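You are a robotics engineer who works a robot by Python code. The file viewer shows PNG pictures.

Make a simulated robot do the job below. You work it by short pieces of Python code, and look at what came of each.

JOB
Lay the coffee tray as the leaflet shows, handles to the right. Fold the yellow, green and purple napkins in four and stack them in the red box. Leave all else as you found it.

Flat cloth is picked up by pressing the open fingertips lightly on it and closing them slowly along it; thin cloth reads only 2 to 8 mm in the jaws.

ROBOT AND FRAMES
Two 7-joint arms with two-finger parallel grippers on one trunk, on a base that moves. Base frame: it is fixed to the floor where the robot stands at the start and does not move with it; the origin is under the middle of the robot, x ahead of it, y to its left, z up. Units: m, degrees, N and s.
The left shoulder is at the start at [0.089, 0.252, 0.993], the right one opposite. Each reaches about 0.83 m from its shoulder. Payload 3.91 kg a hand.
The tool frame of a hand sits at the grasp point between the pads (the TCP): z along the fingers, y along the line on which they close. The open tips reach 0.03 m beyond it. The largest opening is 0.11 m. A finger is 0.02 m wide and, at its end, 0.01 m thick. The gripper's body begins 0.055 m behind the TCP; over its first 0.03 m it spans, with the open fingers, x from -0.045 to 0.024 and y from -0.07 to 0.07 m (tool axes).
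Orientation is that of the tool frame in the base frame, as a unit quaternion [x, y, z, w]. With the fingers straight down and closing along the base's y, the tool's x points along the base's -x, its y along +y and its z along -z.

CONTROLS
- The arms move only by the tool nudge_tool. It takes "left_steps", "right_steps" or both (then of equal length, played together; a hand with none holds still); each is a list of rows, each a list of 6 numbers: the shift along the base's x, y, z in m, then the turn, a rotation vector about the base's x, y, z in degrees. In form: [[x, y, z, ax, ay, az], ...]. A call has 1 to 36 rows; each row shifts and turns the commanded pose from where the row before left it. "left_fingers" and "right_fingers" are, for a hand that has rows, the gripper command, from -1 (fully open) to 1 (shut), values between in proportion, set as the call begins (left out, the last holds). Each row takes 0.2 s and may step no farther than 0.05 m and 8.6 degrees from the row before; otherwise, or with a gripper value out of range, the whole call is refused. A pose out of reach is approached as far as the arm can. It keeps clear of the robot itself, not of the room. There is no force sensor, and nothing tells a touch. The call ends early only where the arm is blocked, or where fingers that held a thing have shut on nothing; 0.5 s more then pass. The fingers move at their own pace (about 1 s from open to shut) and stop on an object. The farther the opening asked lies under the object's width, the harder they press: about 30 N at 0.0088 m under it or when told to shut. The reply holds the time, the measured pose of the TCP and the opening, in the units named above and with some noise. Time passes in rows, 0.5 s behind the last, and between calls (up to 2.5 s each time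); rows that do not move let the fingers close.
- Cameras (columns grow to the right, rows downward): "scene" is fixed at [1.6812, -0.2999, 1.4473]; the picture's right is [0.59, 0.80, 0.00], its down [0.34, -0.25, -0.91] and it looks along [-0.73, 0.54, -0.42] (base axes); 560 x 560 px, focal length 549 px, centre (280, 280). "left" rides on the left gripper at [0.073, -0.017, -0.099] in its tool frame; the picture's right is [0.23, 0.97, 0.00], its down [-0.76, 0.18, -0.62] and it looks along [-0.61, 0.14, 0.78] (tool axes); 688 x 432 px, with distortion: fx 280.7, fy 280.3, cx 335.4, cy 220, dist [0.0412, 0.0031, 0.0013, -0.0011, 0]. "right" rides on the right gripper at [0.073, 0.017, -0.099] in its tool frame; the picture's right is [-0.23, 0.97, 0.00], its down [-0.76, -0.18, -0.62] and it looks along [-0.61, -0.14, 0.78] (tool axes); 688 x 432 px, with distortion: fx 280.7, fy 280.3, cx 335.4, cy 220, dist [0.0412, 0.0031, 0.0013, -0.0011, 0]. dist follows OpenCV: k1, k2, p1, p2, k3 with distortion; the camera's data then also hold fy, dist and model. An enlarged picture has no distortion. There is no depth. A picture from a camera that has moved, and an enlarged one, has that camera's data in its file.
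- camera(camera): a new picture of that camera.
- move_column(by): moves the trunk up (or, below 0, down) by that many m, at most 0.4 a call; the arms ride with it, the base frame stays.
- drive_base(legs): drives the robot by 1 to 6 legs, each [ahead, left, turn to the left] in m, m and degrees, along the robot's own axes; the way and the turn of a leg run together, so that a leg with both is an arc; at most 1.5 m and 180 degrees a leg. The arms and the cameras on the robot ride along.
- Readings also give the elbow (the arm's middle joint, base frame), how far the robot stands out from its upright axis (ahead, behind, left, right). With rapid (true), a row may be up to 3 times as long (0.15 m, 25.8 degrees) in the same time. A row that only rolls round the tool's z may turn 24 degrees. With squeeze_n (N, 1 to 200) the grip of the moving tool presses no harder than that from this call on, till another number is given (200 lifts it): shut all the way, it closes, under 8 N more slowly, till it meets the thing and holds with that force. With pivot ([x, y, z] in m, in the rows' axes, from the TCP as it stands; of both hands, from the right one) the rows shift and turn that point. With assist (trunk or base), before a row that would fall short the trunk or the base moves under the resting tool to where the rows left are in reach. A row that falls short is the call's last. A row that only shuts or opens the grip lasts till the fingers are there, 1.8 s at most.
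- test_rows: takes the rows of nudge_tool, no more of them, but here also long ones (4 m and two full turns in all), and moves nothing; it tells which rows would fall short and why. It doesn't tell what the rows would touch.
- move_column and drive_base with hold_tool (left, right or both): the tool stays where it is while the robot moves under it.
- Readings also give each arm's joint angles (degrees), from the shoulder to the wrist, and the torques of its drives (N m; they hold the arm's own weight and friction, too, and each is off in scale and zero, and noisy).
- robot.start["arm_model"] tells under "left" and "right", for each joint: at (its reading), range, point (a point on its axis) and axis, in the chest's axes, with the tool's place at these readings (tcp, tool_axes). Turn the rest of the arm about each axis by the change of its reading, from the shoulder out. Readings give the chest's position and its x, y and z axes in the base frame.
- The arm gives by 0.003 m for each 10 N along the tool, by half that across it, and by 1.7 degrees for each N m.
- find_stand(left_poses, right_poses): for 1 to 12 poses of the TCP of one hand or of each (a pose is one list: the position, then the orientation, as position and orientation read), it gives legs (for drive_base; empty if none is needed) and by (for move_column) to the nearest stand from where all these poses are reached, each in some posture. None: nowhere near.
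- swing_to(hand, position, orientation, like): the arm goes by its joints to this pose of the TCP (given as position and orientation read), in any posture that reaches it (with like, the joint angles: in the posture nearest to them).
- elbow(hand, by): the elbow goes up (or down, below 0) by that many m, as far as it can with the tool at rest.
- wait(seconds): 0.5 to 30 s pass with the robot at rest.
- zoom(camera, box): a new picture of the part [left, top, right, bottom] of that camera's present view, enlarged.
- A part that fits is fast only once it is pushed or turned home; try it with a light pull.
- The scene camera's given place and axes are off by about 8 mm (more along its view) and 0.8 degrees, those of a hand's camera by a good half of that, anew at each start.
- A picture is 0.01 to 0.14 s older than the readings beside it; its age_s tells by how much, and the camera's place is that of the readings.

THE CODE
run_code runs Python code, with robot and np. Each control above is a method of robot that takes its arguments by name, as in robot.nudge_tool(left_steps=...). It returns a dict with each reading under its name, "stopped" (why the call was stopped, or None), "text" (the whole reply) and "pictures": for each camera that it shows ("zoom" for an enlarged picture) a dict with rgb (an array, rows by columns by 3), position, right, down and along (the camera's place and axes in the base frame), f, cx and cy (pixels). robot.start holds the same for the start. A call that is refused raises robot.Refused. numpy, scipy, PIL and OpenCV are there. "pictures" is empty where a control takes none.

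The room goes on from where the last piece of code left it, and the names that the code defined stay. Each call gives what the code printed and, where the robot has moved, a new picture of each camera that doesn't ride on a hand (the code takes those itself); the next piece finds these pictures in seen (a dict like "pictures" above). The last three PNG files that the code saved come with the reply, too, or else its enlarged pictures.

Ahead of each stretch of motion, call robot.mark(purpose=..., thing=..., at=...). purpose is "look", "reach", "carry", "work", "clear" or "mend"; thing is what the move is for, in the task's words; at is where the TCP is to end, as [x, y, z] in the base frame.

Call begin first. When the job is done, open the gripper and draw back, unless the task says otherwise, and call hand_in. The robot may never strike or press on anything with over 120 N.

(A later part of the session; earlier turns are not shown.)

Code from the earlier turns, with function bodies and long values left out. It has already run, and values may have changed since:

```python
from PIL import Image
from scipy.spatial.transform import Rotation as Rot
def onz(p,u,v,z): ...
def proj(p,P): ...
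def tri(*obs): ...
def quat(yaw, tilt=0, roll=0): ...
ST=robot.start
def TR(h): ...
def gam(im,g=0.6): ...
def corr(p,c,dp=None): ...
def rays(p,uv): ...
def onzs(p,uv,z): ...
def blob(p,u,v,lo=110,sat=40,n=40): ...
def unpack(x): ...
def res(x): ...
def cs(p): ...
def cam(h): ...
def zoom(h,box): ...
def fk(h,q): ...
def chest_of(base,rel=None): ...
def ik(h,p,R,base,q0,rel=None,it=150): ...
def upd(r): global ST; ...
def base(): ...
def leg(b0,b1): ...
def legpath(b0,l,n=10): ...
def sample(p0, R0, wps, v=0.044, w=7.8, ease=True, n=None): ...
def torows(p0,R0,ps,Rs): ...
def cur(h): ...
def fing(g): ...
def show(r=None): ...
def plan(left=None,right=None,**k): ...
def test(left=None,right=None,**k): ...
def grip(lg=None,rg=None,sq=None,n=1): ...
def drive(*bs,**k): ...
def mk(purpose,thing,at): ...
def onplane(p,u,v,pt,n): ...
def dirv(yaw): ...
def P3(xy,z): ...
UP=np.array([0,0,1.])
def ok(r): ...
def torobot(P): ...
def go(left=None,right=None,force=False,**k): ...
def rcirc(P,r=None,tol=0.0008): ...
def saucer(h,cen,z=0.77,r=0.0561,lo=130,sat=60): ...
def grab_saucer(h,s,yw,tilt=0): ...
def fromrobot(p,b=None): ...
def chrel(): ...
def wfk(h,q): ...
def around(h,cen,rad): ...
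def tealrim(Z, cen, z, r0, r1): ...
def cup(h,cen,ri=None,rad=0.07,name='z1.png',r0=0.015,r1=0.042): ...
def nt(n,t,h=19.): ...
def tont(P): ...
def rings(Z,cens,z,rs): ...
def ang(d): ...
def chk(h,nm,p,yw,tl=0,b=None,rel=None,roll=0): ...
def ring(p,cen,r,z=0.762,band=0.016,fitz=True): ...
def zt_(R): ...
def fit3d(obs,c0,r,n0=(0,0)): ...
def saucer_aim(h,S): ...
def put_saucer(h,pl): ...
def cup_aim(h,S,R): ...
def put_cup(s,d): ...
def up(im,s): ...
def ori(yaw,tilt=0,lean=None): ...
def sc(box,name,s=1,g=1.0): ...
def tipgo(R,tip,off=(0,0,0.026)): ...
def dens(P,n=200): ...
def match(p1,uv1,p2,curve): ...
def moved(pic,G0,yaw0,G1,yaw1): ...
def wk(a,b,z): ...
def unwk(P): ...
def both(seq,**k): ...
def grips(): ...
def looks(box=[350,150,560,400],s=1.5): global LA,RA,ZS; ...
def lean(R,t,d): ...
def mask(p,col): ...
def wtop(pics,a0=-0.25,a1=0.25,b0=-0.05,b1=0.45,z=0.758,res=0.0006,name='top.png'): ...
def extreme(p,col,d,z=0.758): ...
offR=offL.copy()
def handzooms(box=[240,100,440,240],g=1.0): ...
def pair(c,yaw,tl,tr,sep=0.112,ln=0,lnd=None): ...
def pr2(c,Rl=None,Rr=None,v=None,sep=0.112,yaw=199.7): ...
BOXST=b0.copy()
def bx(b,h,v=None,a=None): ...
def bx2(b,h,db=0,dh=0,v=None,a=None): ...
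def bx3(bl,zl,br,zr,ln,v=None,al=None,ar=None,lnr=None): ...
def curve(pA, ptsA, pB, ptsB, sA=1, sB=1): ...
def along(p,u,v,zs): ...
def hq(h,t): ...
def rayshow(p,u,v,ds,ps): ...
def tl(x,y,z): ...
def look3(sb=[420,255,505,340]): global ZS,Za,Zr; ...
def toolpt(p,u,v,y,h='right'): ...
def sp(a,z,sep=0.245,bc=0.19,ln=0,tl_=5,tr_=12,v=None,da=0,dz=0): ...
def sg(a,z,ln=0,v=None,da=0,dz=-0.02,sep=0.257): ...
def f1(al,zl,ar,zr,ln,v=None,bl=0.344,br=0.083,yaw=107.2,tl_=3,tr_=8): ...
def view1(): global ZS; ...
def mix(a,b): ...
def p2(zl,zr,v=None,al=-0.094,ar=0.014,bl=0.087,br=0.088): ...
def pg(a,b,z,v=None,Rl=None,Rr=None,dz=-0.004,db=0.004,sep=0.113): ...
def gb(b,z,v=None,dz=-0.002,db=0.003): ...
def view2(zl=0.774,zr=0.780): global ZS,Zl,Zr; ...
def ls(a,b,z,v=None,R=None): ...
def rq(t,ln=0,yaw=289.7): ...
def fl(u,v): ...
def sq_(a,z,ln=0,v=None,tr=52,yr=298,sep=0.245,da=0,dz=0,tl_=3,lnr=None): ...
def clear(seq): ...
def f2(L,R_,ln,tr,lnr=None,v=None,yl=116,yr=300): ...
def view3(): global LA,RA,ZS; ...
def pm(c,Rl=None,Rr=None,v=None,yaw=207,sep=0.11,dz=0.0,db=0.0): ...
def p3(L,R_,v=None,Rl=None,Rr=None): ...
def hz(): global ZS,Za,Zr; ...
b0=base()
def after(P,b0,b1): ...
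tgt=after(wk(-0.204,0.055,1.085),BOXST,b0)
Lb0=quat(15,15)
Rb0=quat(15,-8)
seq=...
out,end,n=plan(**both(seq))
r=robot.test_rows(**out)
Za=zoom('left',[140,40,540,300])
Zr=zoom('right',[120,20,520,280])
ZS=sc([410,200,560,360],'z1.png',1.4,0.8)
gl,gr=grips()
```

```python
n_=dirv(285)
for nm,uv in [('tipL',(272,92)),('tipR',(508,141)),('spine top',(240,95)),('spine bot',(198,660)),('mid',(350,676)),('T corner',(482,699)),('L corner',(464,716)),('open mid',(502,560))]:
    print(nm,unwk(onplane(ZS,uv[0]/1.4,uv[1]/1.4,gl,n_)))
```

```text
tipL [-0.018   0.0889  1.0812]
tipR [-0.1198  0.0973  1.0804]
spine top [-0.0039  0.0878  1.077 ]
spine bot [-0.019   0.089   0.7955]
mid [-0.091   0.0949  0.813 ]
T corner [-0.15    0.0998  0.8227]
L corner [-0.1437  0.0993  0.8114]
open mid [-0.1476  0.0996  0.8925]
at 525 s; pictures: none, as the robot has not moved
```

```python
mk('carry','purple napkin to the red box',wk(-0.255,0.055,1.115))
drive(BOXST)
print([unwk(g) for g in grips()],ST['left_finger_gap'],ST['right_finger_gap'])
Za=cam('left'); Zr=cam('right'); Image.fromarray(np.vstack([gam(Za['rgb'],1.0),gam(Zr['rgb'],.8)])).save('l.png')
ZS=sc([420,200,560,360],'z1.png',1.4,0.8)
```

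```text
t 527.1 stopped None base [1.52, 1.0198, -156.8] chest [1.4685, 0.9992, 1.0889]
  left [1.0961, 0.7489, 1.111] yaw 18.6 tilt 15.2 gap 0.0026 q [147.7, 17.1, -93.2, 74.0, 126.2, -110.0, -122.4] elb [1.307, 0.5821, 1.2219]
  right [1.2059, 0.7832, 1.1147] yaw 18.2 tilt 7.9 gap 0.0026 q [147.8, -3.7, -77.3, 87.7, -71.3, 102.2, 100.0] elb [1.1039, 1.0628, 1.2319]
stands out [0.62, 0.31, 0.39, 0.31]
[array([-0.1562,  0.0492,  1.0821]), array([-0.2591,  0.0536,  1.085 ])] 0.0026 0.0026
at 528 s; pictures: scene, l.png, z1.png
```

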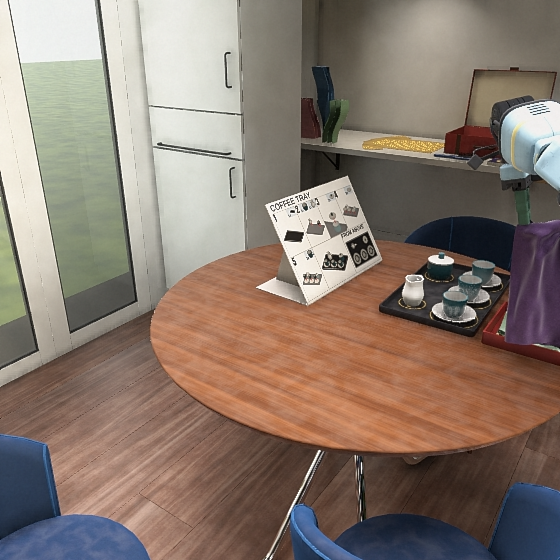

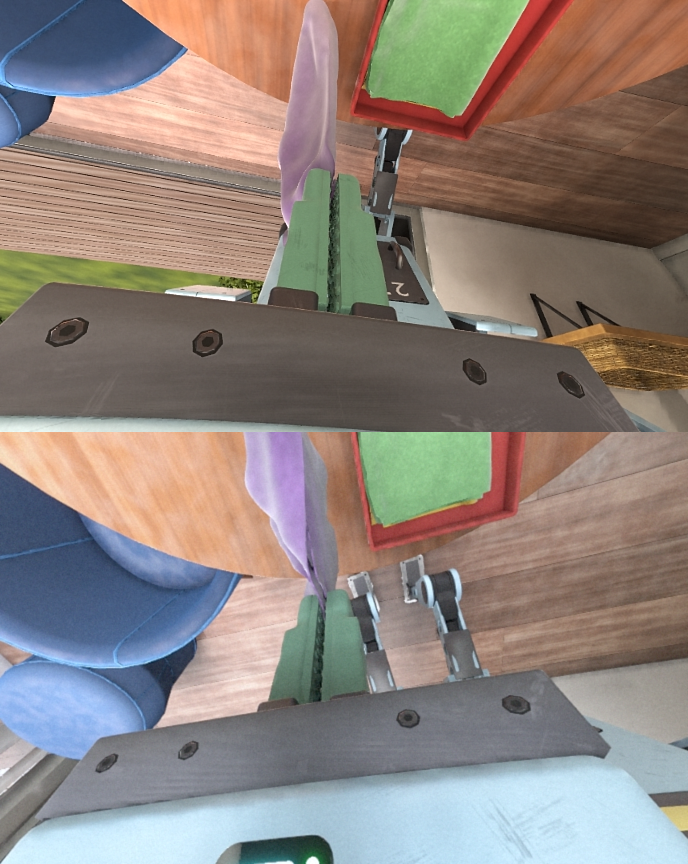

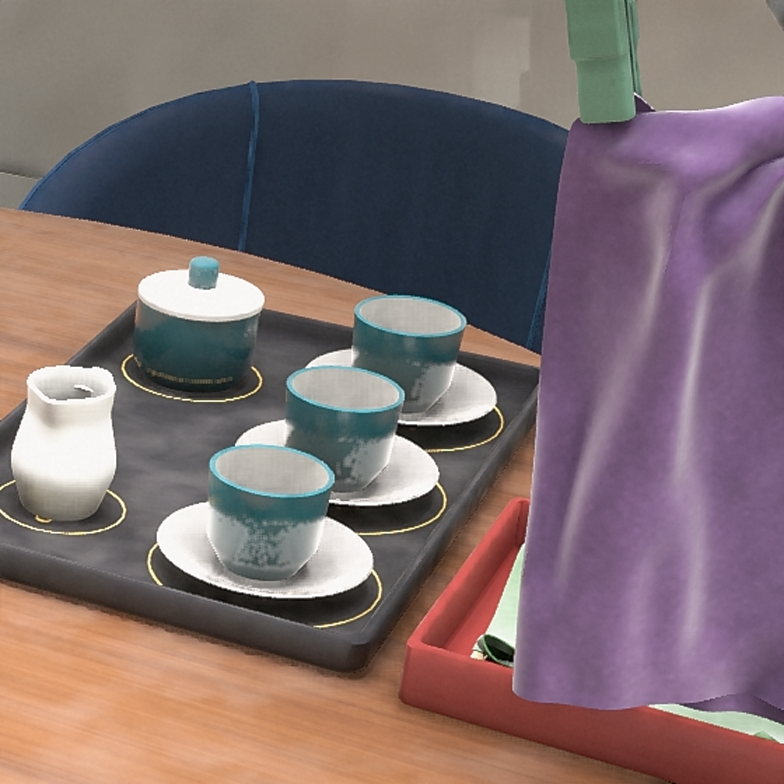

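```python
gl,gr=grips(); n_=dirv(288.7)
for nm,uv in [('tipL',(608,121)),('spine bot',(514,692)),('mid',(650,707)),('box corner rim',(408,643)),('box corner bottom',(400,695))]:
    print(nm,unwk(onplane(ZS,uv[0]/1.4,uv[1]/1.4,gl,n_)))
print('box corner on z',unwk(onz(ZS,408/1.4,643/1.4,0.79)),unwk(onz(ZS,400/1.4,695/1.4,0.755)))
Zl=zoom('left',[260,0,600,210]); Zr=zoom('right',[220,0,560,210])
Image.fromarray(np.vstack([gam(Zl['rgb'],1.0),gam(Zr['rgb'],.8)])).save('l.png')
wtop([Zr],a0=-0.33,a1=-0.09,b0=-0.21,b1=0.09,z=0.79,res=0.0005,name='a.png')
wtop([Zl],a0=-0.33,a1=-0.09,b0=-0.21,b1=0.09,z=0.787,res=0.0005,name='b.png')
Image.fromarray(np.hstack([np.array(Image.open('a.png')),np.array(Image.open('b.png'))])).save('top.png')
import os; os.remove('a.png'); os.remove('b.png')
```

```text
tipL [-0.1489  0.0491  1.0809]
spine bot [-0.1548  0.0492  0.8028]
mid [-0.2125  0.0502  0.8145]
box corner rim [-0.1046  0.0483  0.8126]
box corner bottom [-0.105   0.0483  0.7842]
box corner on z [-0.0963  0.0063  0.79  ] [-0.0948 -0.0037  0.755 ]
at 529 s; pictures: l.png, top.png
```

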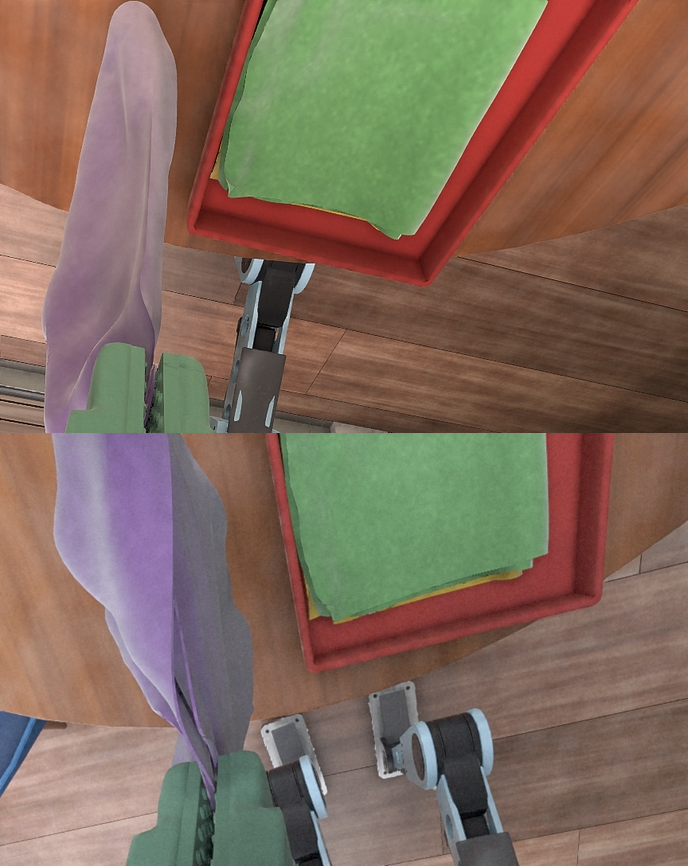

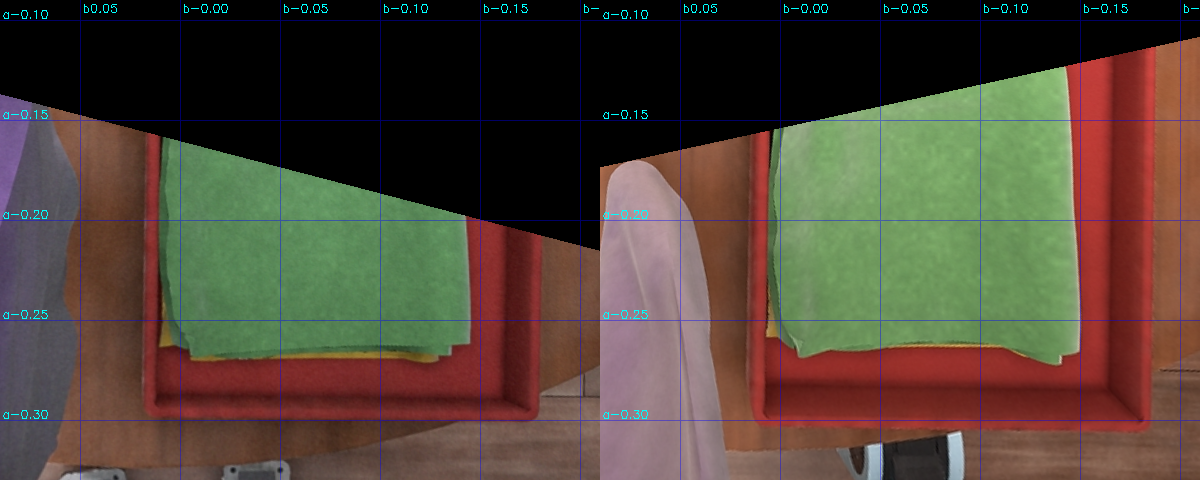

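```python
X,e=tri((Zl,133,8),(ZS,(520+15)/1.4,695/1.4)); print(unwk(X),e)
for z in (0.80,0.81,0.82): print(unwk(onz(Zl,133,3,z)),unwk(onz(Zl,110,30,z)),unwk(onz(Zl,160,30,z)))
Lb=quat(18.7,15); Rb=quat(18.7,-8)
def pb(a,b,z,v=None,Rl=None,Rr=None,dz=0.002,sep=0.104,db=-0.004):
    return pm(wk(a,b,z),Lb if Rl is None else Rl,Rb if Rr is None else Rr,v,yaw=198.7,sep=sep,dz=dz,db=db)
seq=[pb(-0.198,0.03,1.098,0.012),pb(-0.192,-0.005,1.100,0.009),pb(-0.190,-0.026,1.098,0.005)]
out,end,n=plan(**both(seq)); print(n); r=robot.test_rows(**out); print(r['text'])
```

```text
[-0.1662  0.073   0.8166] [0.0012989417229049838, 0.0012989417229053255]
[-0.1678  0.0742  0.8   ] [-0.1828  0.0847  0.8   ] [-0.1768  0.0576  0.8   ]
[-0.1648  0.0739  0.81  ] [-0.1793  0.0841  0.81  ] [-0.1735  0.0577  0.81  ]
[-0.1618  0.0736  0.82  ] [-0.1759  0.0835  0.82  ] [-0.1703  0.0578  0.82  ]
12
every row is in reach
at 529 s; pictures: scene
```

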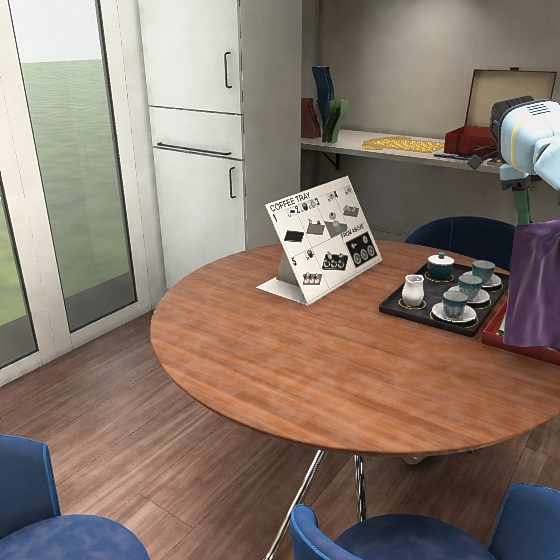

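```python
seq=[pb(-0.200,0.025,1.088,0.011,dz=0),pb(-0.195,-0.008,1.088,0.009,dz=0),pb(-0.193,-0.032,1.080,0.005,dz=0)]
mk('carry','purple napkin into the red box',tipgo(Rb,seq[-1][2],offR))
go(**both(seq),quiet=True)
print([unwk(g) for g in grips()],ST['left_finger_gap'],ST['right_finger_gap'])
def hem():
    global Zl,Zr,ZS
    Zl=zoom('left',[220,0,500,180]); Zr=zoom('right',[180,0,460,180])
    Image.fromarray(np.vstack([gam(Zl['rgb'],1.0),gam(Zr['rgb'],.8)])).save('l.png')
    ZS=sc([470,275,560,365],'z1.png',1.4,0.8)
hem()
```

```text
[array([-0.1414, -0.0369,  1.0798]), array([-0.2444, -0.0305,  1.0791])] 0.0026 0.0026
at 533 s; pictures: scene, l.png, z1.png
```

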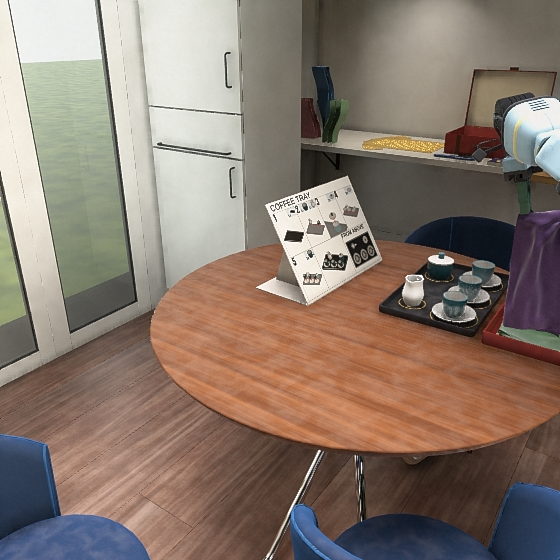

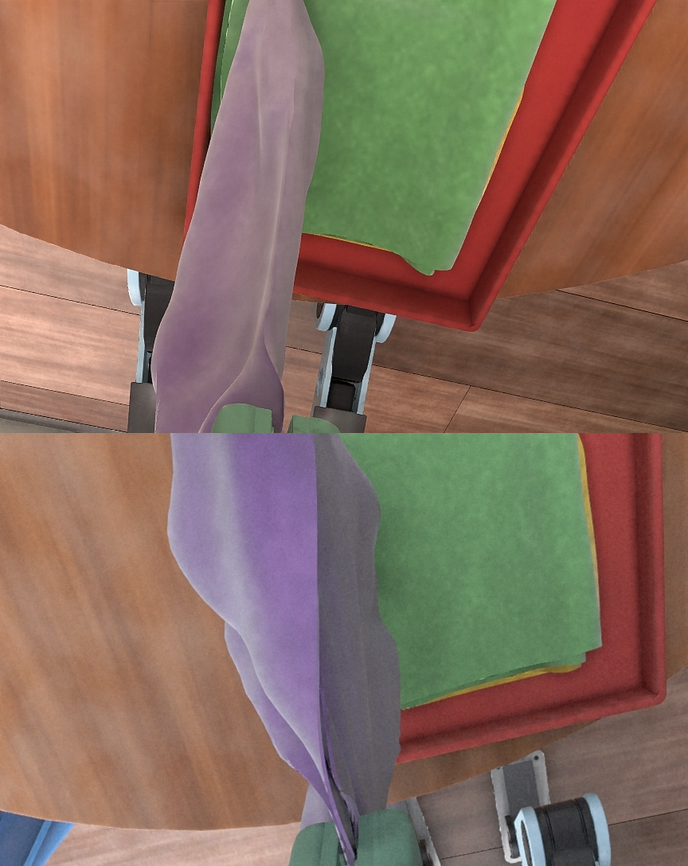

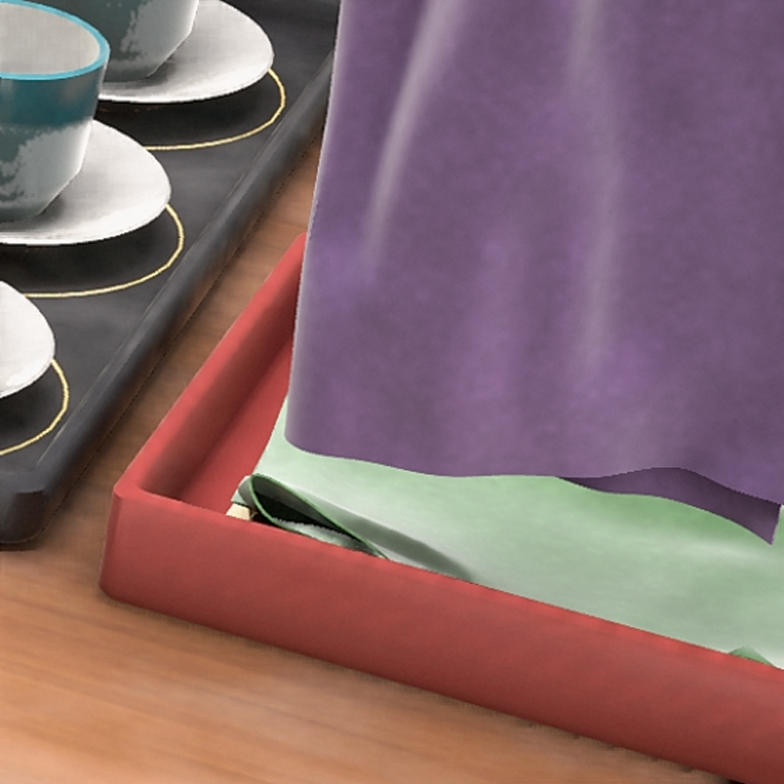

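```python
for uv in [(250,2),(278,0),(306,2),(324,70)]: print(uv,unwk(onz(Zl,*uv,0.815)))
for uv in [(288,440),(470,476),(660,467),(773,543),(783,503)]:
    print(uv,unwk(onz(ZS,uv[0]/1.4,uv[1]/1.4,0.812)),unwk(onplane(ZS,uv[0]/1.4,uv[1]/1.4,wk(-0.2,-0.035,0.8),dirv(288.7))))
print('rim corner',unwk(onz(ZS,115/1.4,490/1.4,0.79)), 'green spine',unwk(onz(ZS,253/1.4,476/1.4,0.79)))
ZS2=sc([470,275,560,365],'z1.png',1.4,0.8)
print(ST['text'])
```

```text
(250, 2) [-0.1486 -0.0097  0.815 ]
(278, 0) [-0.1453 -0.0214  0.815 ]
(306, 2) [-0.1434 -0.0333  0.815 ]
(324, 70) [-0.1669 -0.0471  0.815 ]
(288, 440) [-0.1357 -0.0063  0.812 ] [-0.1308 -0.0362  0.7966]
(470, 476) [-0.1812 -0.0129  0.812 ] [-0.1783 -0.0354  0.8005]
(660, 467) [-0.2225 -0.0462  0.812 ] [-0.2235 -0.0346  0.8178]
(773, 543) [-0.2547 -0.0194  0.812 ] [-0.2538 -0.0341  0.8045]
(783, 503) [-0.2533 -0.0435  0.812 ] [-0.2539 -0.0341  0.8167]
rim corner [-0.0962  0.0065  0.79  ] green spine [-0.1258 -0.0226  0.79  ]
time_s: 532.0
left_position: [1.0532, 0.825, 1.1087]
left_orientation: [-0.161, 0.978, 0.02, 0.131]
left_finger_gap: 0.0026
left_joint angles: [146.3, 2.0, -92.5, 58.7, 125.5, -110.3, -122.4]
left_joint torques: [14.88, 2.25, 4.35, -1.86, -0.4, 0.14, -0.09]
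left_elbow: [1.2651, 0.6592, 1.2189]
right_position: [1.1637, 0.8574, 1.1088]
right_orientation: [-0.162, 0.984, -0.011, -0.068]
right_finger_gap: 0.0026
right_joint angles: [148.1, 11.4, -79.4, 101.6, -68.5, 100.2, 98.1]
right_joint torques: [16.68, 3.47, 7.66, -3.7, 0.23, -0.08, -0.08]
right_elbow: [1.0702, 1.143, 1.2341]
left joints allow a turn about the tool's z of: [50.0, -310.0]
right joints allow a turn about the tool's z of: [80.0, -40.0]
trunk travel left (down, up): [-0.342, 0.172]
robot x, y, heading: [1.5203, 1.0201, -156.8]
stands out: [0.64, 0.31, 0.31, 0.35]
chest position: [1.4683, 0.9991, 1.0896]
chest axes: [[-0.7876, -0.3338, -0.5179], [0.3902, -0.9207, 0.0001], [-0.4769, -0.202, 0.8554]]
at 533 s; pictures: z1.png
```

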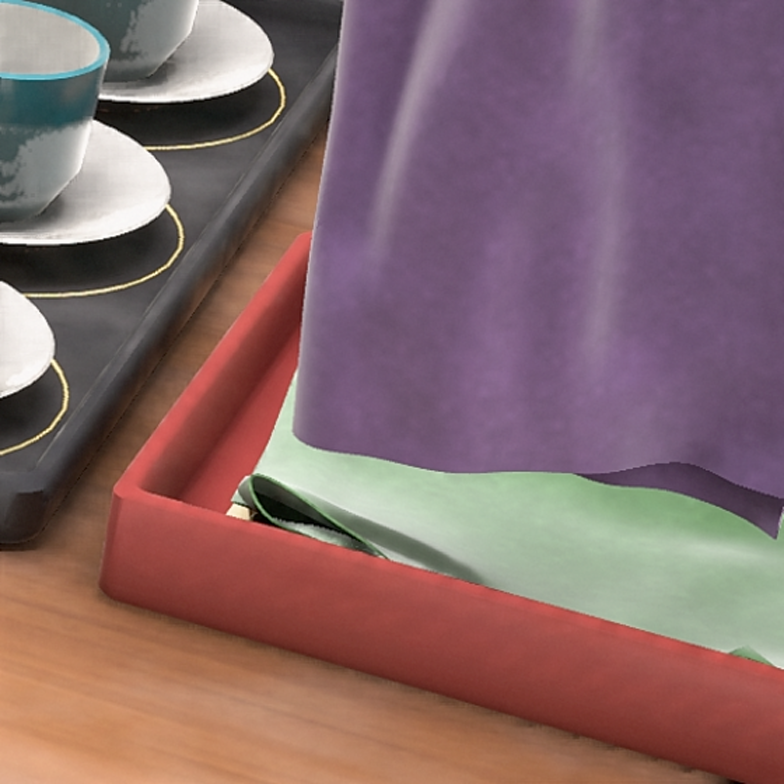

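```python
def clear2(seq):
    out,end,n=plan(**both(seq)); res={}
    for h,sy in (('left',-1),('right',1)):
        p,R=cur(h); m=9
        for r in out[h+'_steps']:
            p=p+np.array(r[:3]); R=Rot.from_rotvec(np.radians(r[3:]))*R
            for loc,rad in [([0.073,0.017*sy,-0.105],0.034),([0.024,0.07,-0.055],0.003),([0.024,-0.07,-0.055],0.003),([-0.045,0.07,-0.055],0.003),([-0.045,-0.07,-0.055],0.003),([0.03,0,-0.16],0.035)]:
                c=unwk(p+R.apply(loc))
                for (a,b,rr,zt) in [(-0.005,-0.062,0.04,0.827),(-0.005,-0.17,0.04,0.827),(0.125,-0.055,0.04,0.841)]:
                    d=np.hypot(max(0,np.hypot(c[0]-a,c[1]-b)-rr),max(0,c[2]-zt))-rad; m=min(m,d)
                d=np.linalg.norm([max(0,c[0]+0.10),max(0,c[1]-0.016),max(0,c[2]-0.795)])-rad; m=min(m,d)
        res[h]=round(m,3)
    return res
seq=[pb(-0.191,-0.027,1.066,0.006,dz=0),pb(-0.191,-0.030,1.055,0.006,dz=0),pb(-0.191,-0.054,1.040,0.010,dz=0),pb(-0.192,-0.084,1.008,0.015,dz=-0.001),pb(-0.194,-0.124,0.954,0.018,dz=-0.002),pb(-0.196,-0.160,0.898,0.014,dz=-0.003)]
out,end,n=plan(**both(seq)); print(n,clear2(seq)); r=robot.test_rows(**out); print(r['text'])
mk('work','fold the purple napkin in the red box',tipgo(Rb,seq[-1][2],offR))
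go(**both(seq),quiet=True)
print([unwk(g) for g in grips()],ST['left_finger_gap'],ST['right_finger_gap'])
def view3(zl=0.778,zr=0.782,bl=[20,0,480,290],br=[0,0,460,290]):
    global Zl,Zr,ZS
    Zl=zoom('left',bl); Zr=zoom('right',br)
    wtop([Zr],a0=-0.31,a1=-0.09,b0=-0.20,b1=0.03,z=zr,res=0.00045,name='/tmp/a_.png')
    wtop([Zl],a0=-0.31,a1=-0.09,b0=-0.20,b1=0.03,z=zl,res=0.00045,name='/tmp/b_.png')
    Image.fromarray(np.hstack([np.array(Image.open('/tmp/a_.png')),np.array(Image.open('/tmp/b_.png'))])).save('top.png')
    Image.fromarray(np.vstack([Zl['rgb'],gam(Zr['rgb'],.8)])).save('l.png')
    ZS=sc([470,275,560,365],'z1.png',1.4,0.8)
view3()
```

```text
20 {'left': np.float64(0.146), 'right': np.float64(0.178)}
left hand would fall short: row 17, 19, 20 (row 17: the arm would meet the robot's body; short by 0.005 m and 0.0 degrees; no clear posture reaches the last pose from here; it does with the base 0.0 m ahead and -0.1 to the left; it does with the tool turned by [-5.0, 14.0, 0.0] degrees about the base axes; with assist the robot looks for a place from which the rows are in reach)
NOT MOVED: left hand would fall short: row 17, 19, 20 (row 17: the arm would meet the robot's body; short by 0.005 m and 0.0 degrees; no clear posture reaches the last pose from here; it does with the base 0.0 m ahead and -0.1 to the left; it does with the tool turned by [-5.0, 14.0, 0.0] degrees about the base axes; with assist the robot looks for a place from which the rows are in reach)
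Traceback (most recent call last):
  File "code266", line 17, in <module>
    go(**both(seq),quiet=True)
    ~~^^^^^^^^^^^^^^^^^^^^^^^^
  File "code22", line 8, in go
    if not ok(r): print('NOT MOVED:',r['text']); raise RuntimeError('path short')
                                                 ^^^^^^^^^^^^^^^^^^^^^^^^^^^^^^^^
RuntimeError: path short
at 533 s; pictures: scene
```

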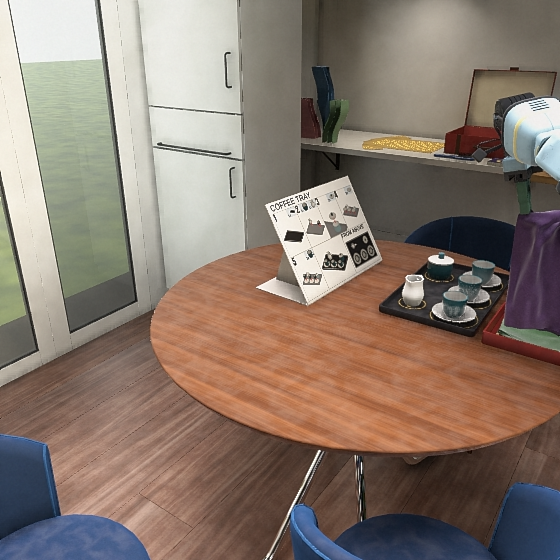

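```python
def tst(seq):
    out,end,n=plan(**both(seq)); 
    r=robot.test_rows(**{a:b[:36] for a,b in out.items()}); return n,r['text'][:230]
def layseq(tl=15,tr=-8,yl=18.7,yr=18.7,ll=0,lr=0):
    pts=[(-0.191,-0.027,1.066,0.006,0,0.1),(-0.191,-0.030,1.055,0.006,0,0.2),(-0.191,-0.054,1.040,0.010,0,0.4),(-0.192,-0.084,1.008,0.015,-0.001,0.7),(-0.194,-0.124,0.954,0.018,-0.002,1),(-0.196,-0.160,0.898,0.014,-0.003,1)]
    s=[]
    for a,b,z,v,dz,f in pts:
        Rl=lean(quat(18.7+(yl-18.7)*f,15+(tl-15)*f),ll*f,108.7); Rr=lean(quat(18.7+(yr-18.7)*f,-8+(tr+8)*f),lr*f,108.7)
        s.append(pb(a,b,z,v,Rl,Rr,dz=dz))
    return s
for kw in [dict(tl=20),dict(tl=25),dict(tl=10,tr=-13),dict(tr=-13),dict(tr=-3),dict(ll=10),dict(ll=-10),dict(lr=-10),dict(ll=10,lr=-10),dict(tl=22,ll=10),dict(tl=22,tr=-12)]:
    print(kw,tst(layseq(**kw)))
```

```text
{'tl': 20} (20, "left hand would fall short: row 15, 16, 17, 18, 19, 20 (row 15: the arm would meet the robot's body; short by 0.006 m and 0.0 degrees; no clear posture reaches the last pose from here; it does with the base 0.0 m ahead and -0.1 to")
{'tl': 25} (20, "left hand would fall short: row 13, 14, 15, 16, 17, 18, 19, 20 (row 13: the arm would meet the robot's body; short by 0.009 m and 0.0 degrees; no clear posture reaches the last pose from here; it does with the base 0.0 m ahead and")
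{'tl': 10, 'tr': -13} (20, "left hand would fall short: row 19 (row 19: the arm would meet the robot's body; short by 0.006 m and 0.0 degrees; another posture of the arm reaches the last pose; with assist the robot looks for a place from which the rows are i")
{'tr': -13} (20, "left hand would fall short: row 17, 19, 20 (row 17: the arm would meet the robot's body; short by 0.005 m and 0.0 degrees; no clear posture reaches the last pose from here; it does with the base 0.0 m ahead and -0.1 to the left; i")
{'tr': -3} (20, "left hand would fall short: row 17, 19, 20 (row 17: the arm would meet the robot's body; short by 0.005 m and 0.0 degrees; no clear posture reaches the last pose from here; it does with the base 0.0 m ahead and -0.1 to the left; i")
{'ll': 10} (20, 'every row is in reach')
{'ll': -10} (21, "left hand would fall short: row 12, 14, 15, 16, 17, 18, 19, 20, 21 (row 12: the arm would meet the robot's body; short by 0.006 m and 0.0 degrees; no clear posture reaches the last pose from here; it does with the base 0.0 m ahead")
{'lr': -10} (20, "left hand would fall short: row 17, 19, 20 (row 17: the arm would meet the robot's body; short by 0.005 m and 0.0 degrees; no clear posture reaches the last pose from here; it does with the base 0.0 m ahead and -0.1 to the left; i")
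{'ll': 10, 'lr': -10} (20, 'every row is in reach')
{'tl': 22, 'll': 10} (20, 'every row is in reach')
{'tl': 22, 'tr': -12} (20, "left hand would fall short: row 14, 16, 17, 18, 19, 20 (row 14: the arm would meet the robot's body; short by 0.016 m and 0.0 degrees; no clear posture reaches the last pose from here; it does with the base 0.0 m ahead and -0.1 to")
at 533 s; pictures: scene
```

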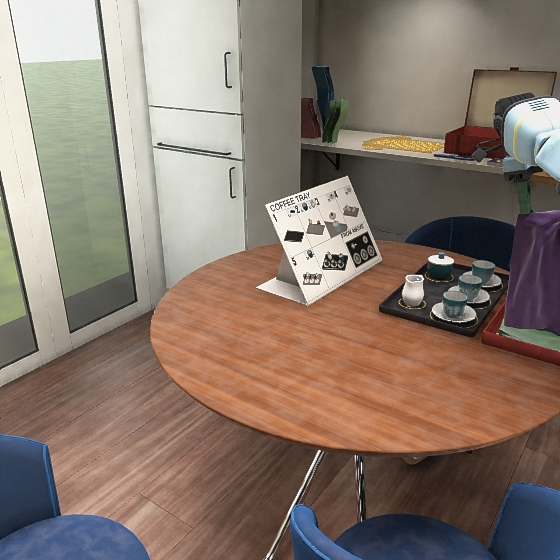

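```python
def RL(l,t=15): return lean(quat(18.7,t),l,108.7)
def RR(l,t=-8): return lean(quat(18.7,t),l,108.7)
def ret(ll=(18,22,26,30,33),lr=(13,17,20,23,25)):
    pts=[(-0.197,-0.136,0.888),(-0.198,-0.106,0.870),(-0.198,-0.082,0.845),(-0.198,-0.070,0.818),(-0.198,-0.046,0.788)]
    return [pb(a,b,z,0.012,RL(l),RR(r_),dz=-0.003) for (a,b,z),l,r_ in zip(pts,ll,lr)]
for ll,lr in [(14,10),(14,5),(14,0),(18,10)]:
    s=layseq(ll=ll,lr=lr); print(ll,lr,tst(s))
s=layseq(ll=14,lr=10)+ret()
out,end,n=plan(**both(s)); print(n,clear2(s)); print(robot.test_rows(**{a:b[:36] for a,b in out.items()})['text'])
```

```text
14 10 (20, 'every row is in reach')
14 5 (20, 'every row is in reach')
14 0 (20, 'every row is in reach')
18 10 (20, 'every row is in reach')
34 {'left': np.float64(0.032), 'right': np.float64(0.047)}
every row is in reach
at 533 s; pictures: scene
```

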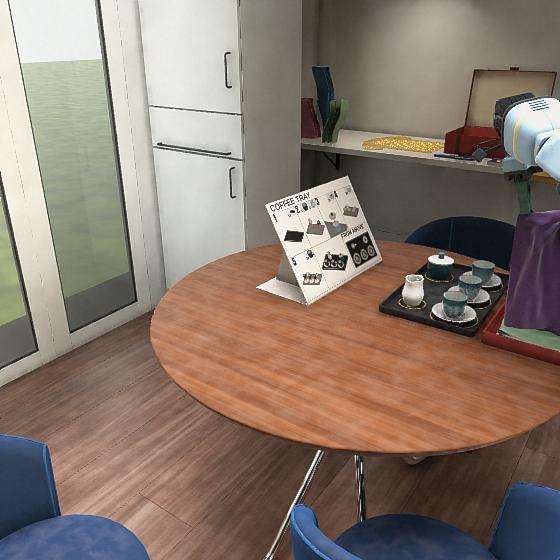

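```python
seq=layseq(ll=13,lr=9)
mk('work','fold the purple napkin in the red box',tipgo(seq[-1][3],seq[-1][2],offR))
go(**both(seq),quiet=True)
print([unwk(g) for g in grips()],ST['left_finger_gap'],ST['right_finger_gap'])
def view3(zl=0.778,zr=0.782,bl=[20,0,480,290],br=[0,0,460,290]):
    global Zl,Zr,ZS
    Zl=zoom('left',bl); Zr=zoom('right',br)
    wtop([Zr],a0=-0.31,a1=-0.09,b0=-0.20,b1=0.03,z=zr,res=0.00045,name='a.png')
    wtop([Zl],a0=-0.31,a1=-0.09,b0=-0.20,b1=0.03,z=zl,res=0.00045,name='b.png')
    Image.fromarray(np.hstack([np.array(Image.open('a.png')),np.array(Image.open('b.png'))])).save('top.png')
    Image.fromarray(np.vstack([Zl['rgb'],gam(Zr['rgb'],.8)])).save('l.png')
    ZS=sc([470,275,560,365],'z1.png',1.4,0.8)
view3()
```

```text
[array([-0.1441, -0.1652,  0.8946]), array([-0.2476, -0.1587,  0.8972])] 0.0026 0.0026
at 537 s; pictures: scene, top.png, l.png, z1.png
```

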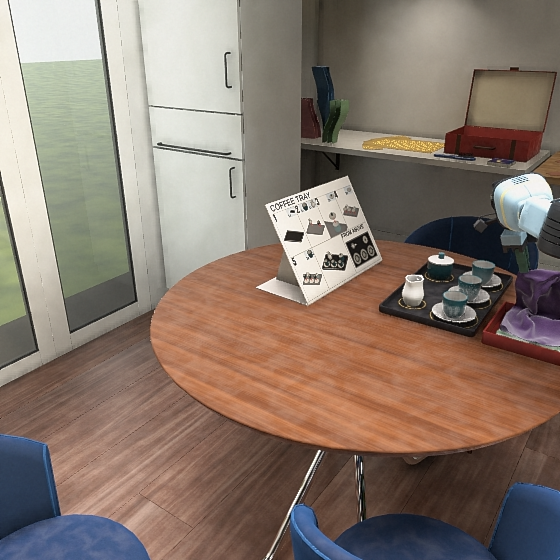

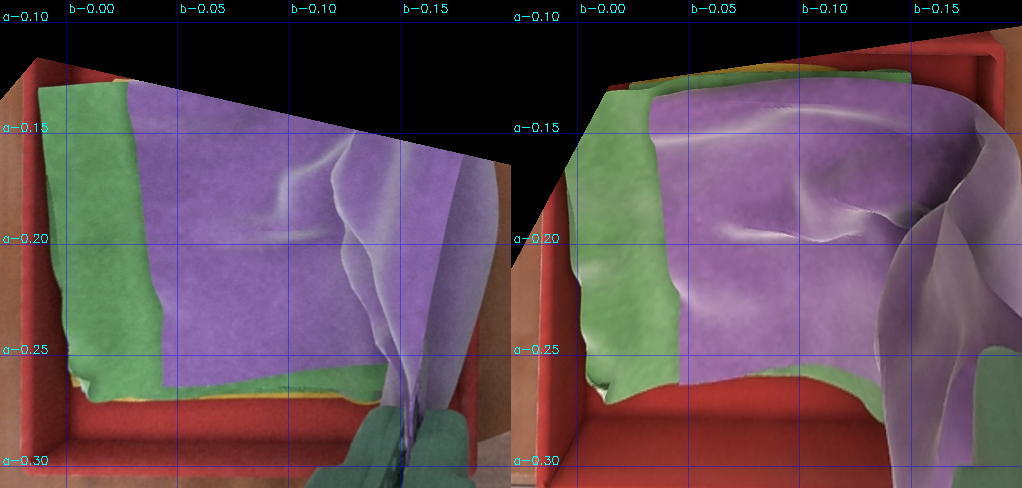

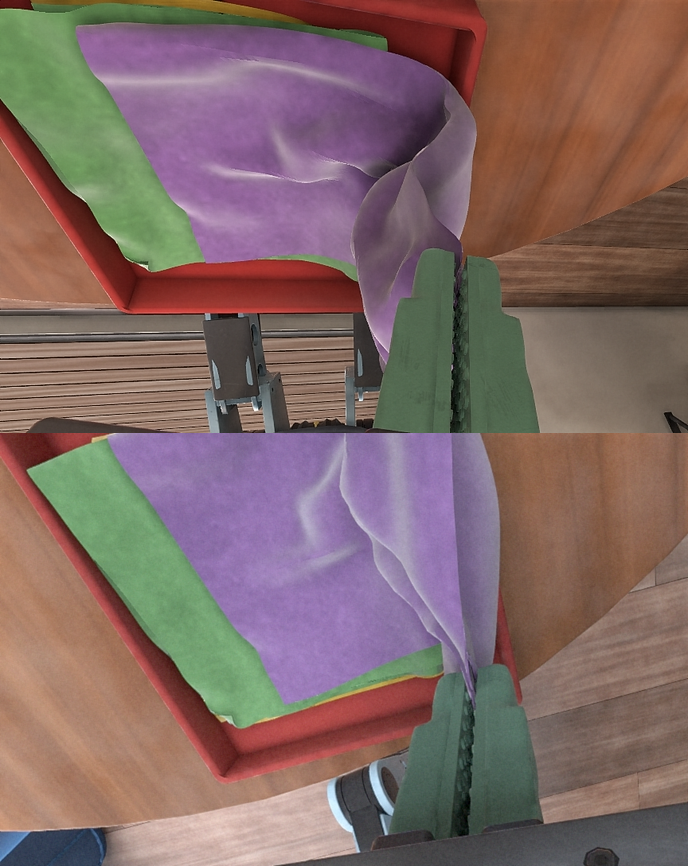

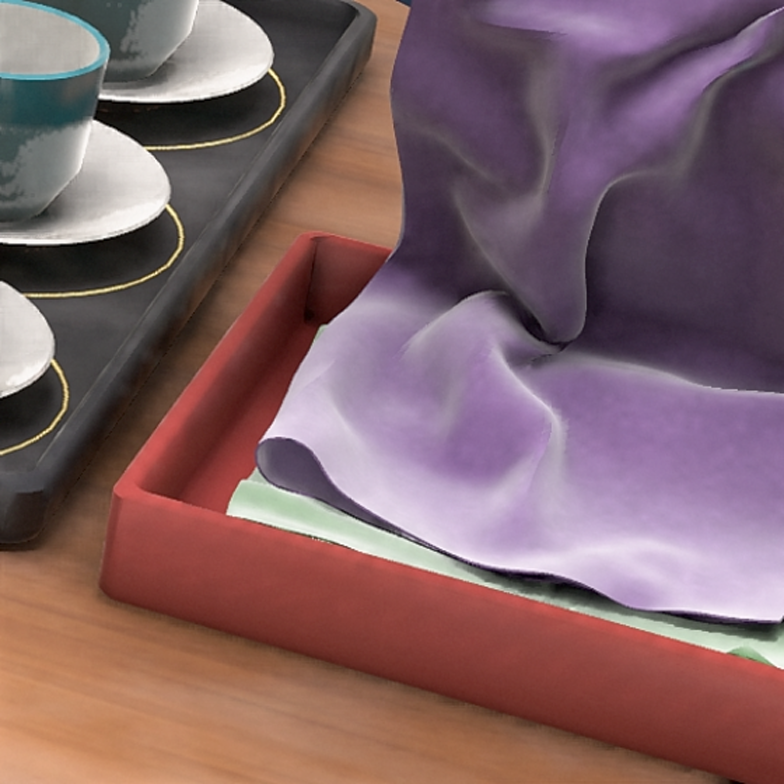

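```python
def pq(aL,bL,zL,aR,bR,zR,l,r_,v=0.012): return (wk(aL,bL,zL),RL(l),wk(aR,bR,zR),RR(r_),v)
seq=[pq(-0.144,-0.138,0.895,-0.248,-0.136,0.898,17,12),
     pq(-0.144,-0.107,0.881,-0.248,-0.108,0.884,22,17),
     pq(-0.144,-0.084,0.856,-0.248,-0.087,0.858,27,21),
     pq(-0.144,-0.073,0.826,-0.248,-0.077,0.826,30,23,0.009)]
print(tst(seq),clear2(seq))
mk('work','fold the purple napkin in the red box',tipgo(seq[-1][3],seq[-1][2],offR))
go(**both(seq),quiet=True)
print([unwk(g) for g in grips()],ST['left_finger_gap'],ST['right_finger_gap'])
view3(0.785,0.788,[150,0,620,300],[100,0,560,290])
```

```text
(14, 'every row is in reach') {'left': np.float64(0.057), 'right': np.float64(0.072)}
[array([-0.1443, -0.0729,  0.8256]), array([-0.2478, -0.0768,  0.8253])] 0.0026 0.0026
at 541 s; pictures: scene, top.png, l.png, z1.png
```

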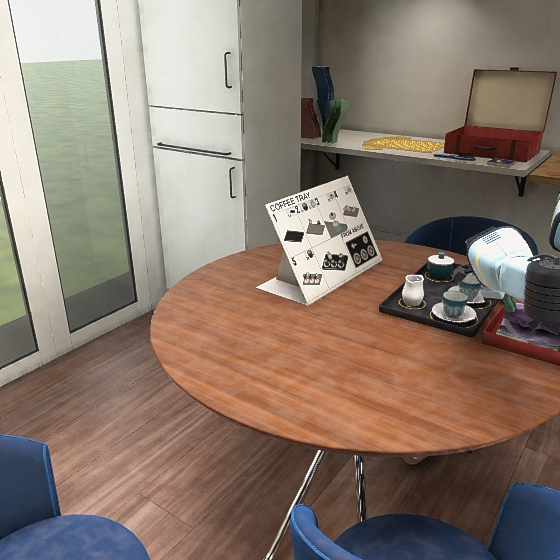

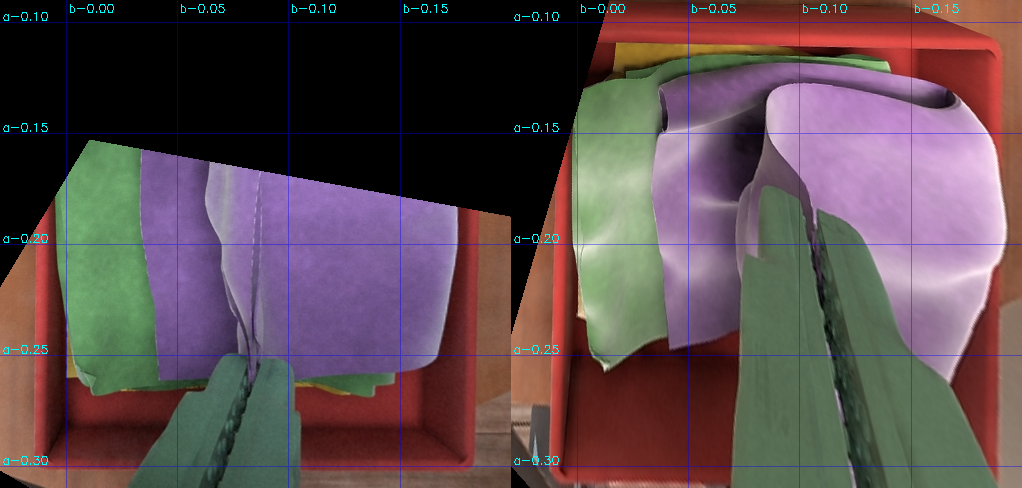

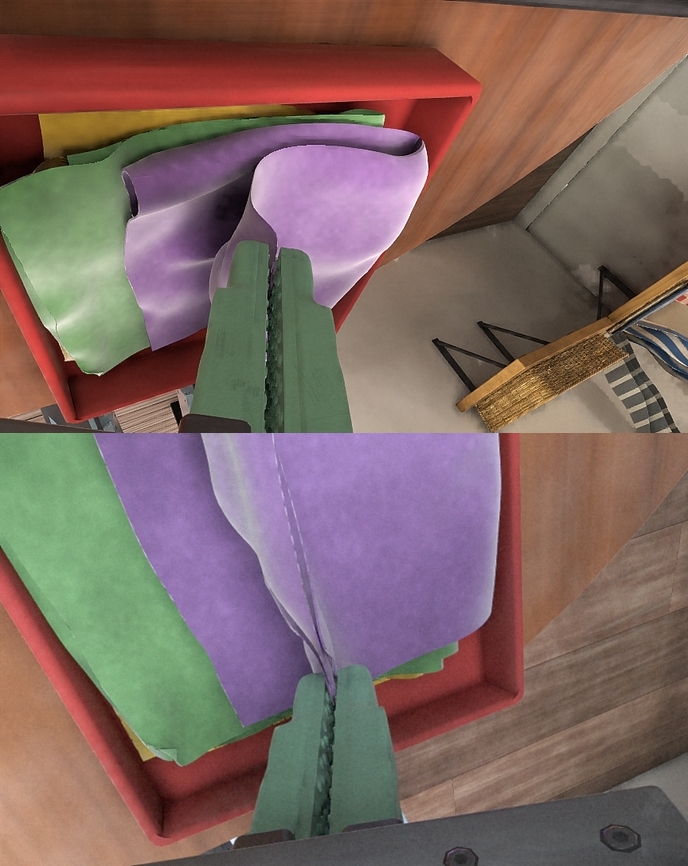

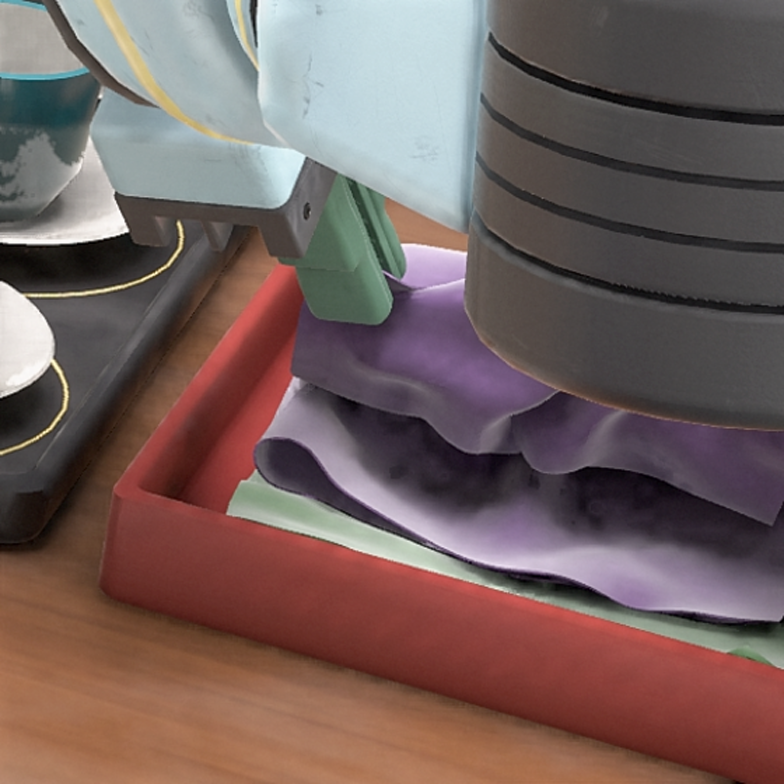

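```python
def fin(l,r_):
    return [pq(-0.144,-0.063,0.809,-0.248,-0.068,0.807,(30+l)/2,(23+r_)/2,0.007),pq(-0.144,-0.052,0.796,-0.248,-0.058,0.793,l,r_,0.006)]
def back(s,d=0.04,up_=0.0,v=0.012):
    gl,Rl,gr,Rr=s[:4]; return (gl-Rl.apply([0,0,d])+up_*UP,Rl,gr-Rr.apply([0,0,d])+up_*UP,Rr,v)
for l,r_ in [(40,30),(45,38),(50,45),(55,50)]:
    s=fin(l,r_); print(l,r_,tst(s),clear2(s)); print('   +back',tst(s+[back(s[-1])]))
```

```text
40 30 (8, 'every row is in reach') {'left': np.float64(0.033), 'right': np.float64(0.037)}
   +back (11, 'every row is in reach')
45 38 (8, 'every row is in reach') {'left': np.float64(0.03), 'right': np.float64(0.031)}
   +back (12, 'every row is in reach')
50 45 (9, 'every row is in reach') {'left': np.float64(0.028), 'right': np.float64(0.028)}
   +back (12, "right hand would fall short: row 10, 11, 12 (row 10: the arm would meet the robot's body; short by 0.01 m and 0.0 degrees; no clear posture reaches the last pose from here; it does with the base 0.071 m ahead and 0.071 to the left")
55 50 (9, "right hand would fall short: row 8 (row 8: the arm would meet the robot's body; short by 0.004 m and 2.0 degrees; the last pose is in reach with the trunk moved by 0.05 m; with assist the robot looks for a place from which the row") {'left': np.float64(0.026), 'right': np.float64(0.026)}
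   +back (13, "right hand would fall short: row 8, 9, 11, 13 (row 8: the arm would meet the robot's body; short by 0.004 m and 2.0 degrees; no clear posture reaches the last pose from here; it does with the base 0.071 m ahead and 0.071 to the le")
at 541 s; pictures: scene
```

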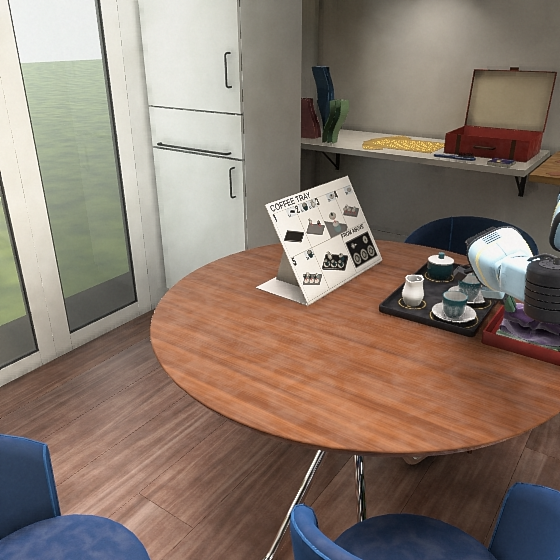

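```python
seq=fin(45,38)
mk('work','fold the purple napkin in the red box',tipgo(seq[-1][3],seq[-1][2],offR))
go(**both(seq),quiet=True)
print([unwk(g) for g in grips()],ST['left_finger_gap'],ST['right_finger_gap'])
view3(0.785,0.788,[150,20,620,320],[100,20,560,310])
```

```text
[array([-0.1438, -0.0521,  0.7955]), array([-0.2469, -0.058 ,  0.7926])] 0.0026 0.0026
at 544 s; pictures: scene, top.png, l.png, z1.png
```

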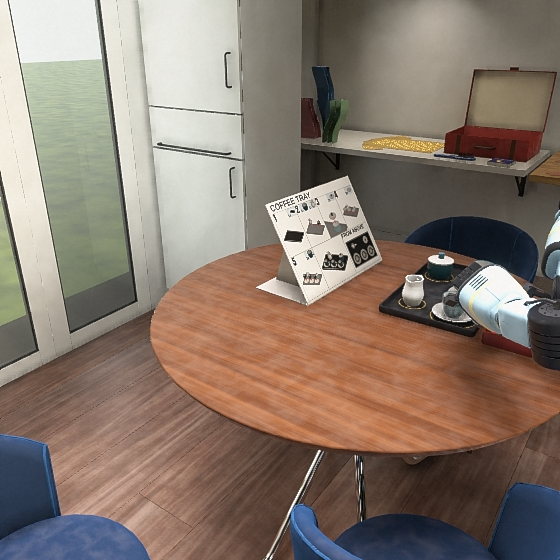

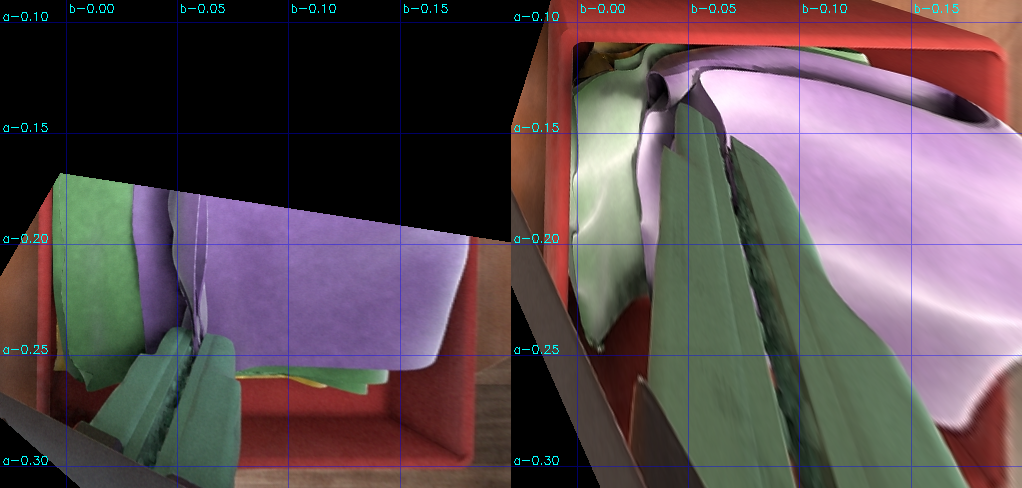

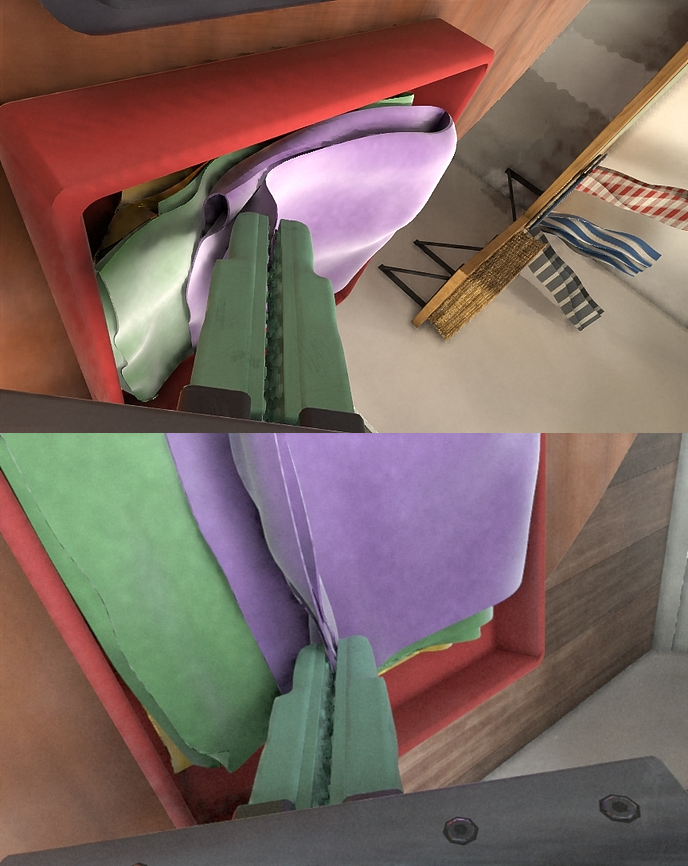

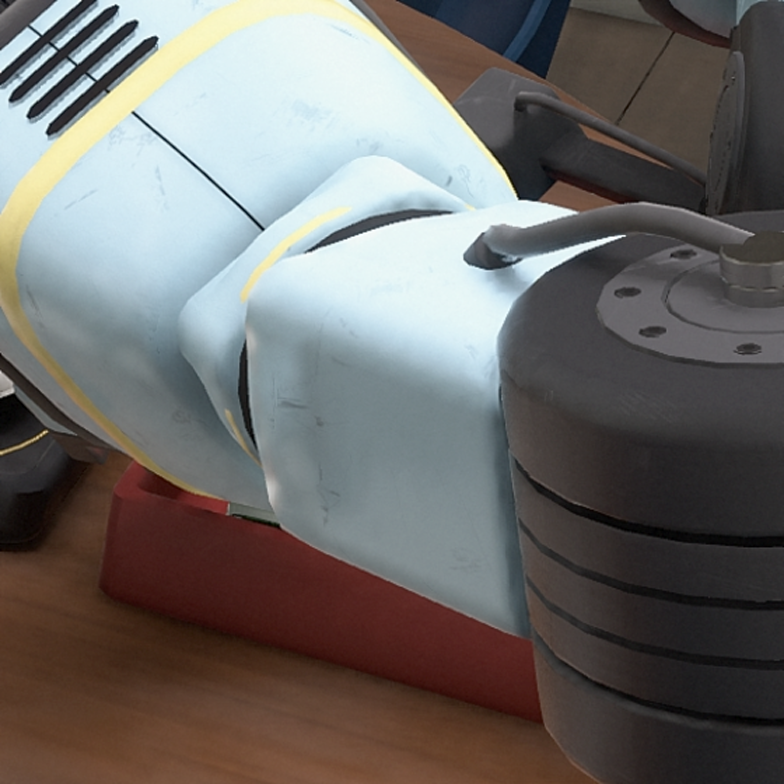

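```python
s0=seq[-1]
s1=back(s0,0.03,0.0,0.008); s2=back(s0,0.05,0.03,0.016)
s2=(s2[0],RL(34),s2[2],RR(28),0.016)
print(tst([s1,s2]),clear2([s1,s2]))
mk('clear','purple napkin',tipgo(s2[3],s2[2],offR))
grip(lg=0.013,rg=0.013)
go(**both([s1,s2]),quiet=True)
print([unwk(g) for g in grips()],ST['left_finger_gap'],ST['right_finger_gap'])
view3(0.785,0.788,[200,0,660,290],[150,0,610,290])
```

```text
(8, 'every row is in reach') {'left': np.float64(0.035), 'right': np.float64(0.034)}
gaps 0.0125 0.0125 None
[array([-0.1307, -0.0179,  0.8599]), array([-0.2543, -0.0265,  0.8614])] 0.0125 0.0125
at 546 s; pictures: scene, top.png, l.png, z1.png
```

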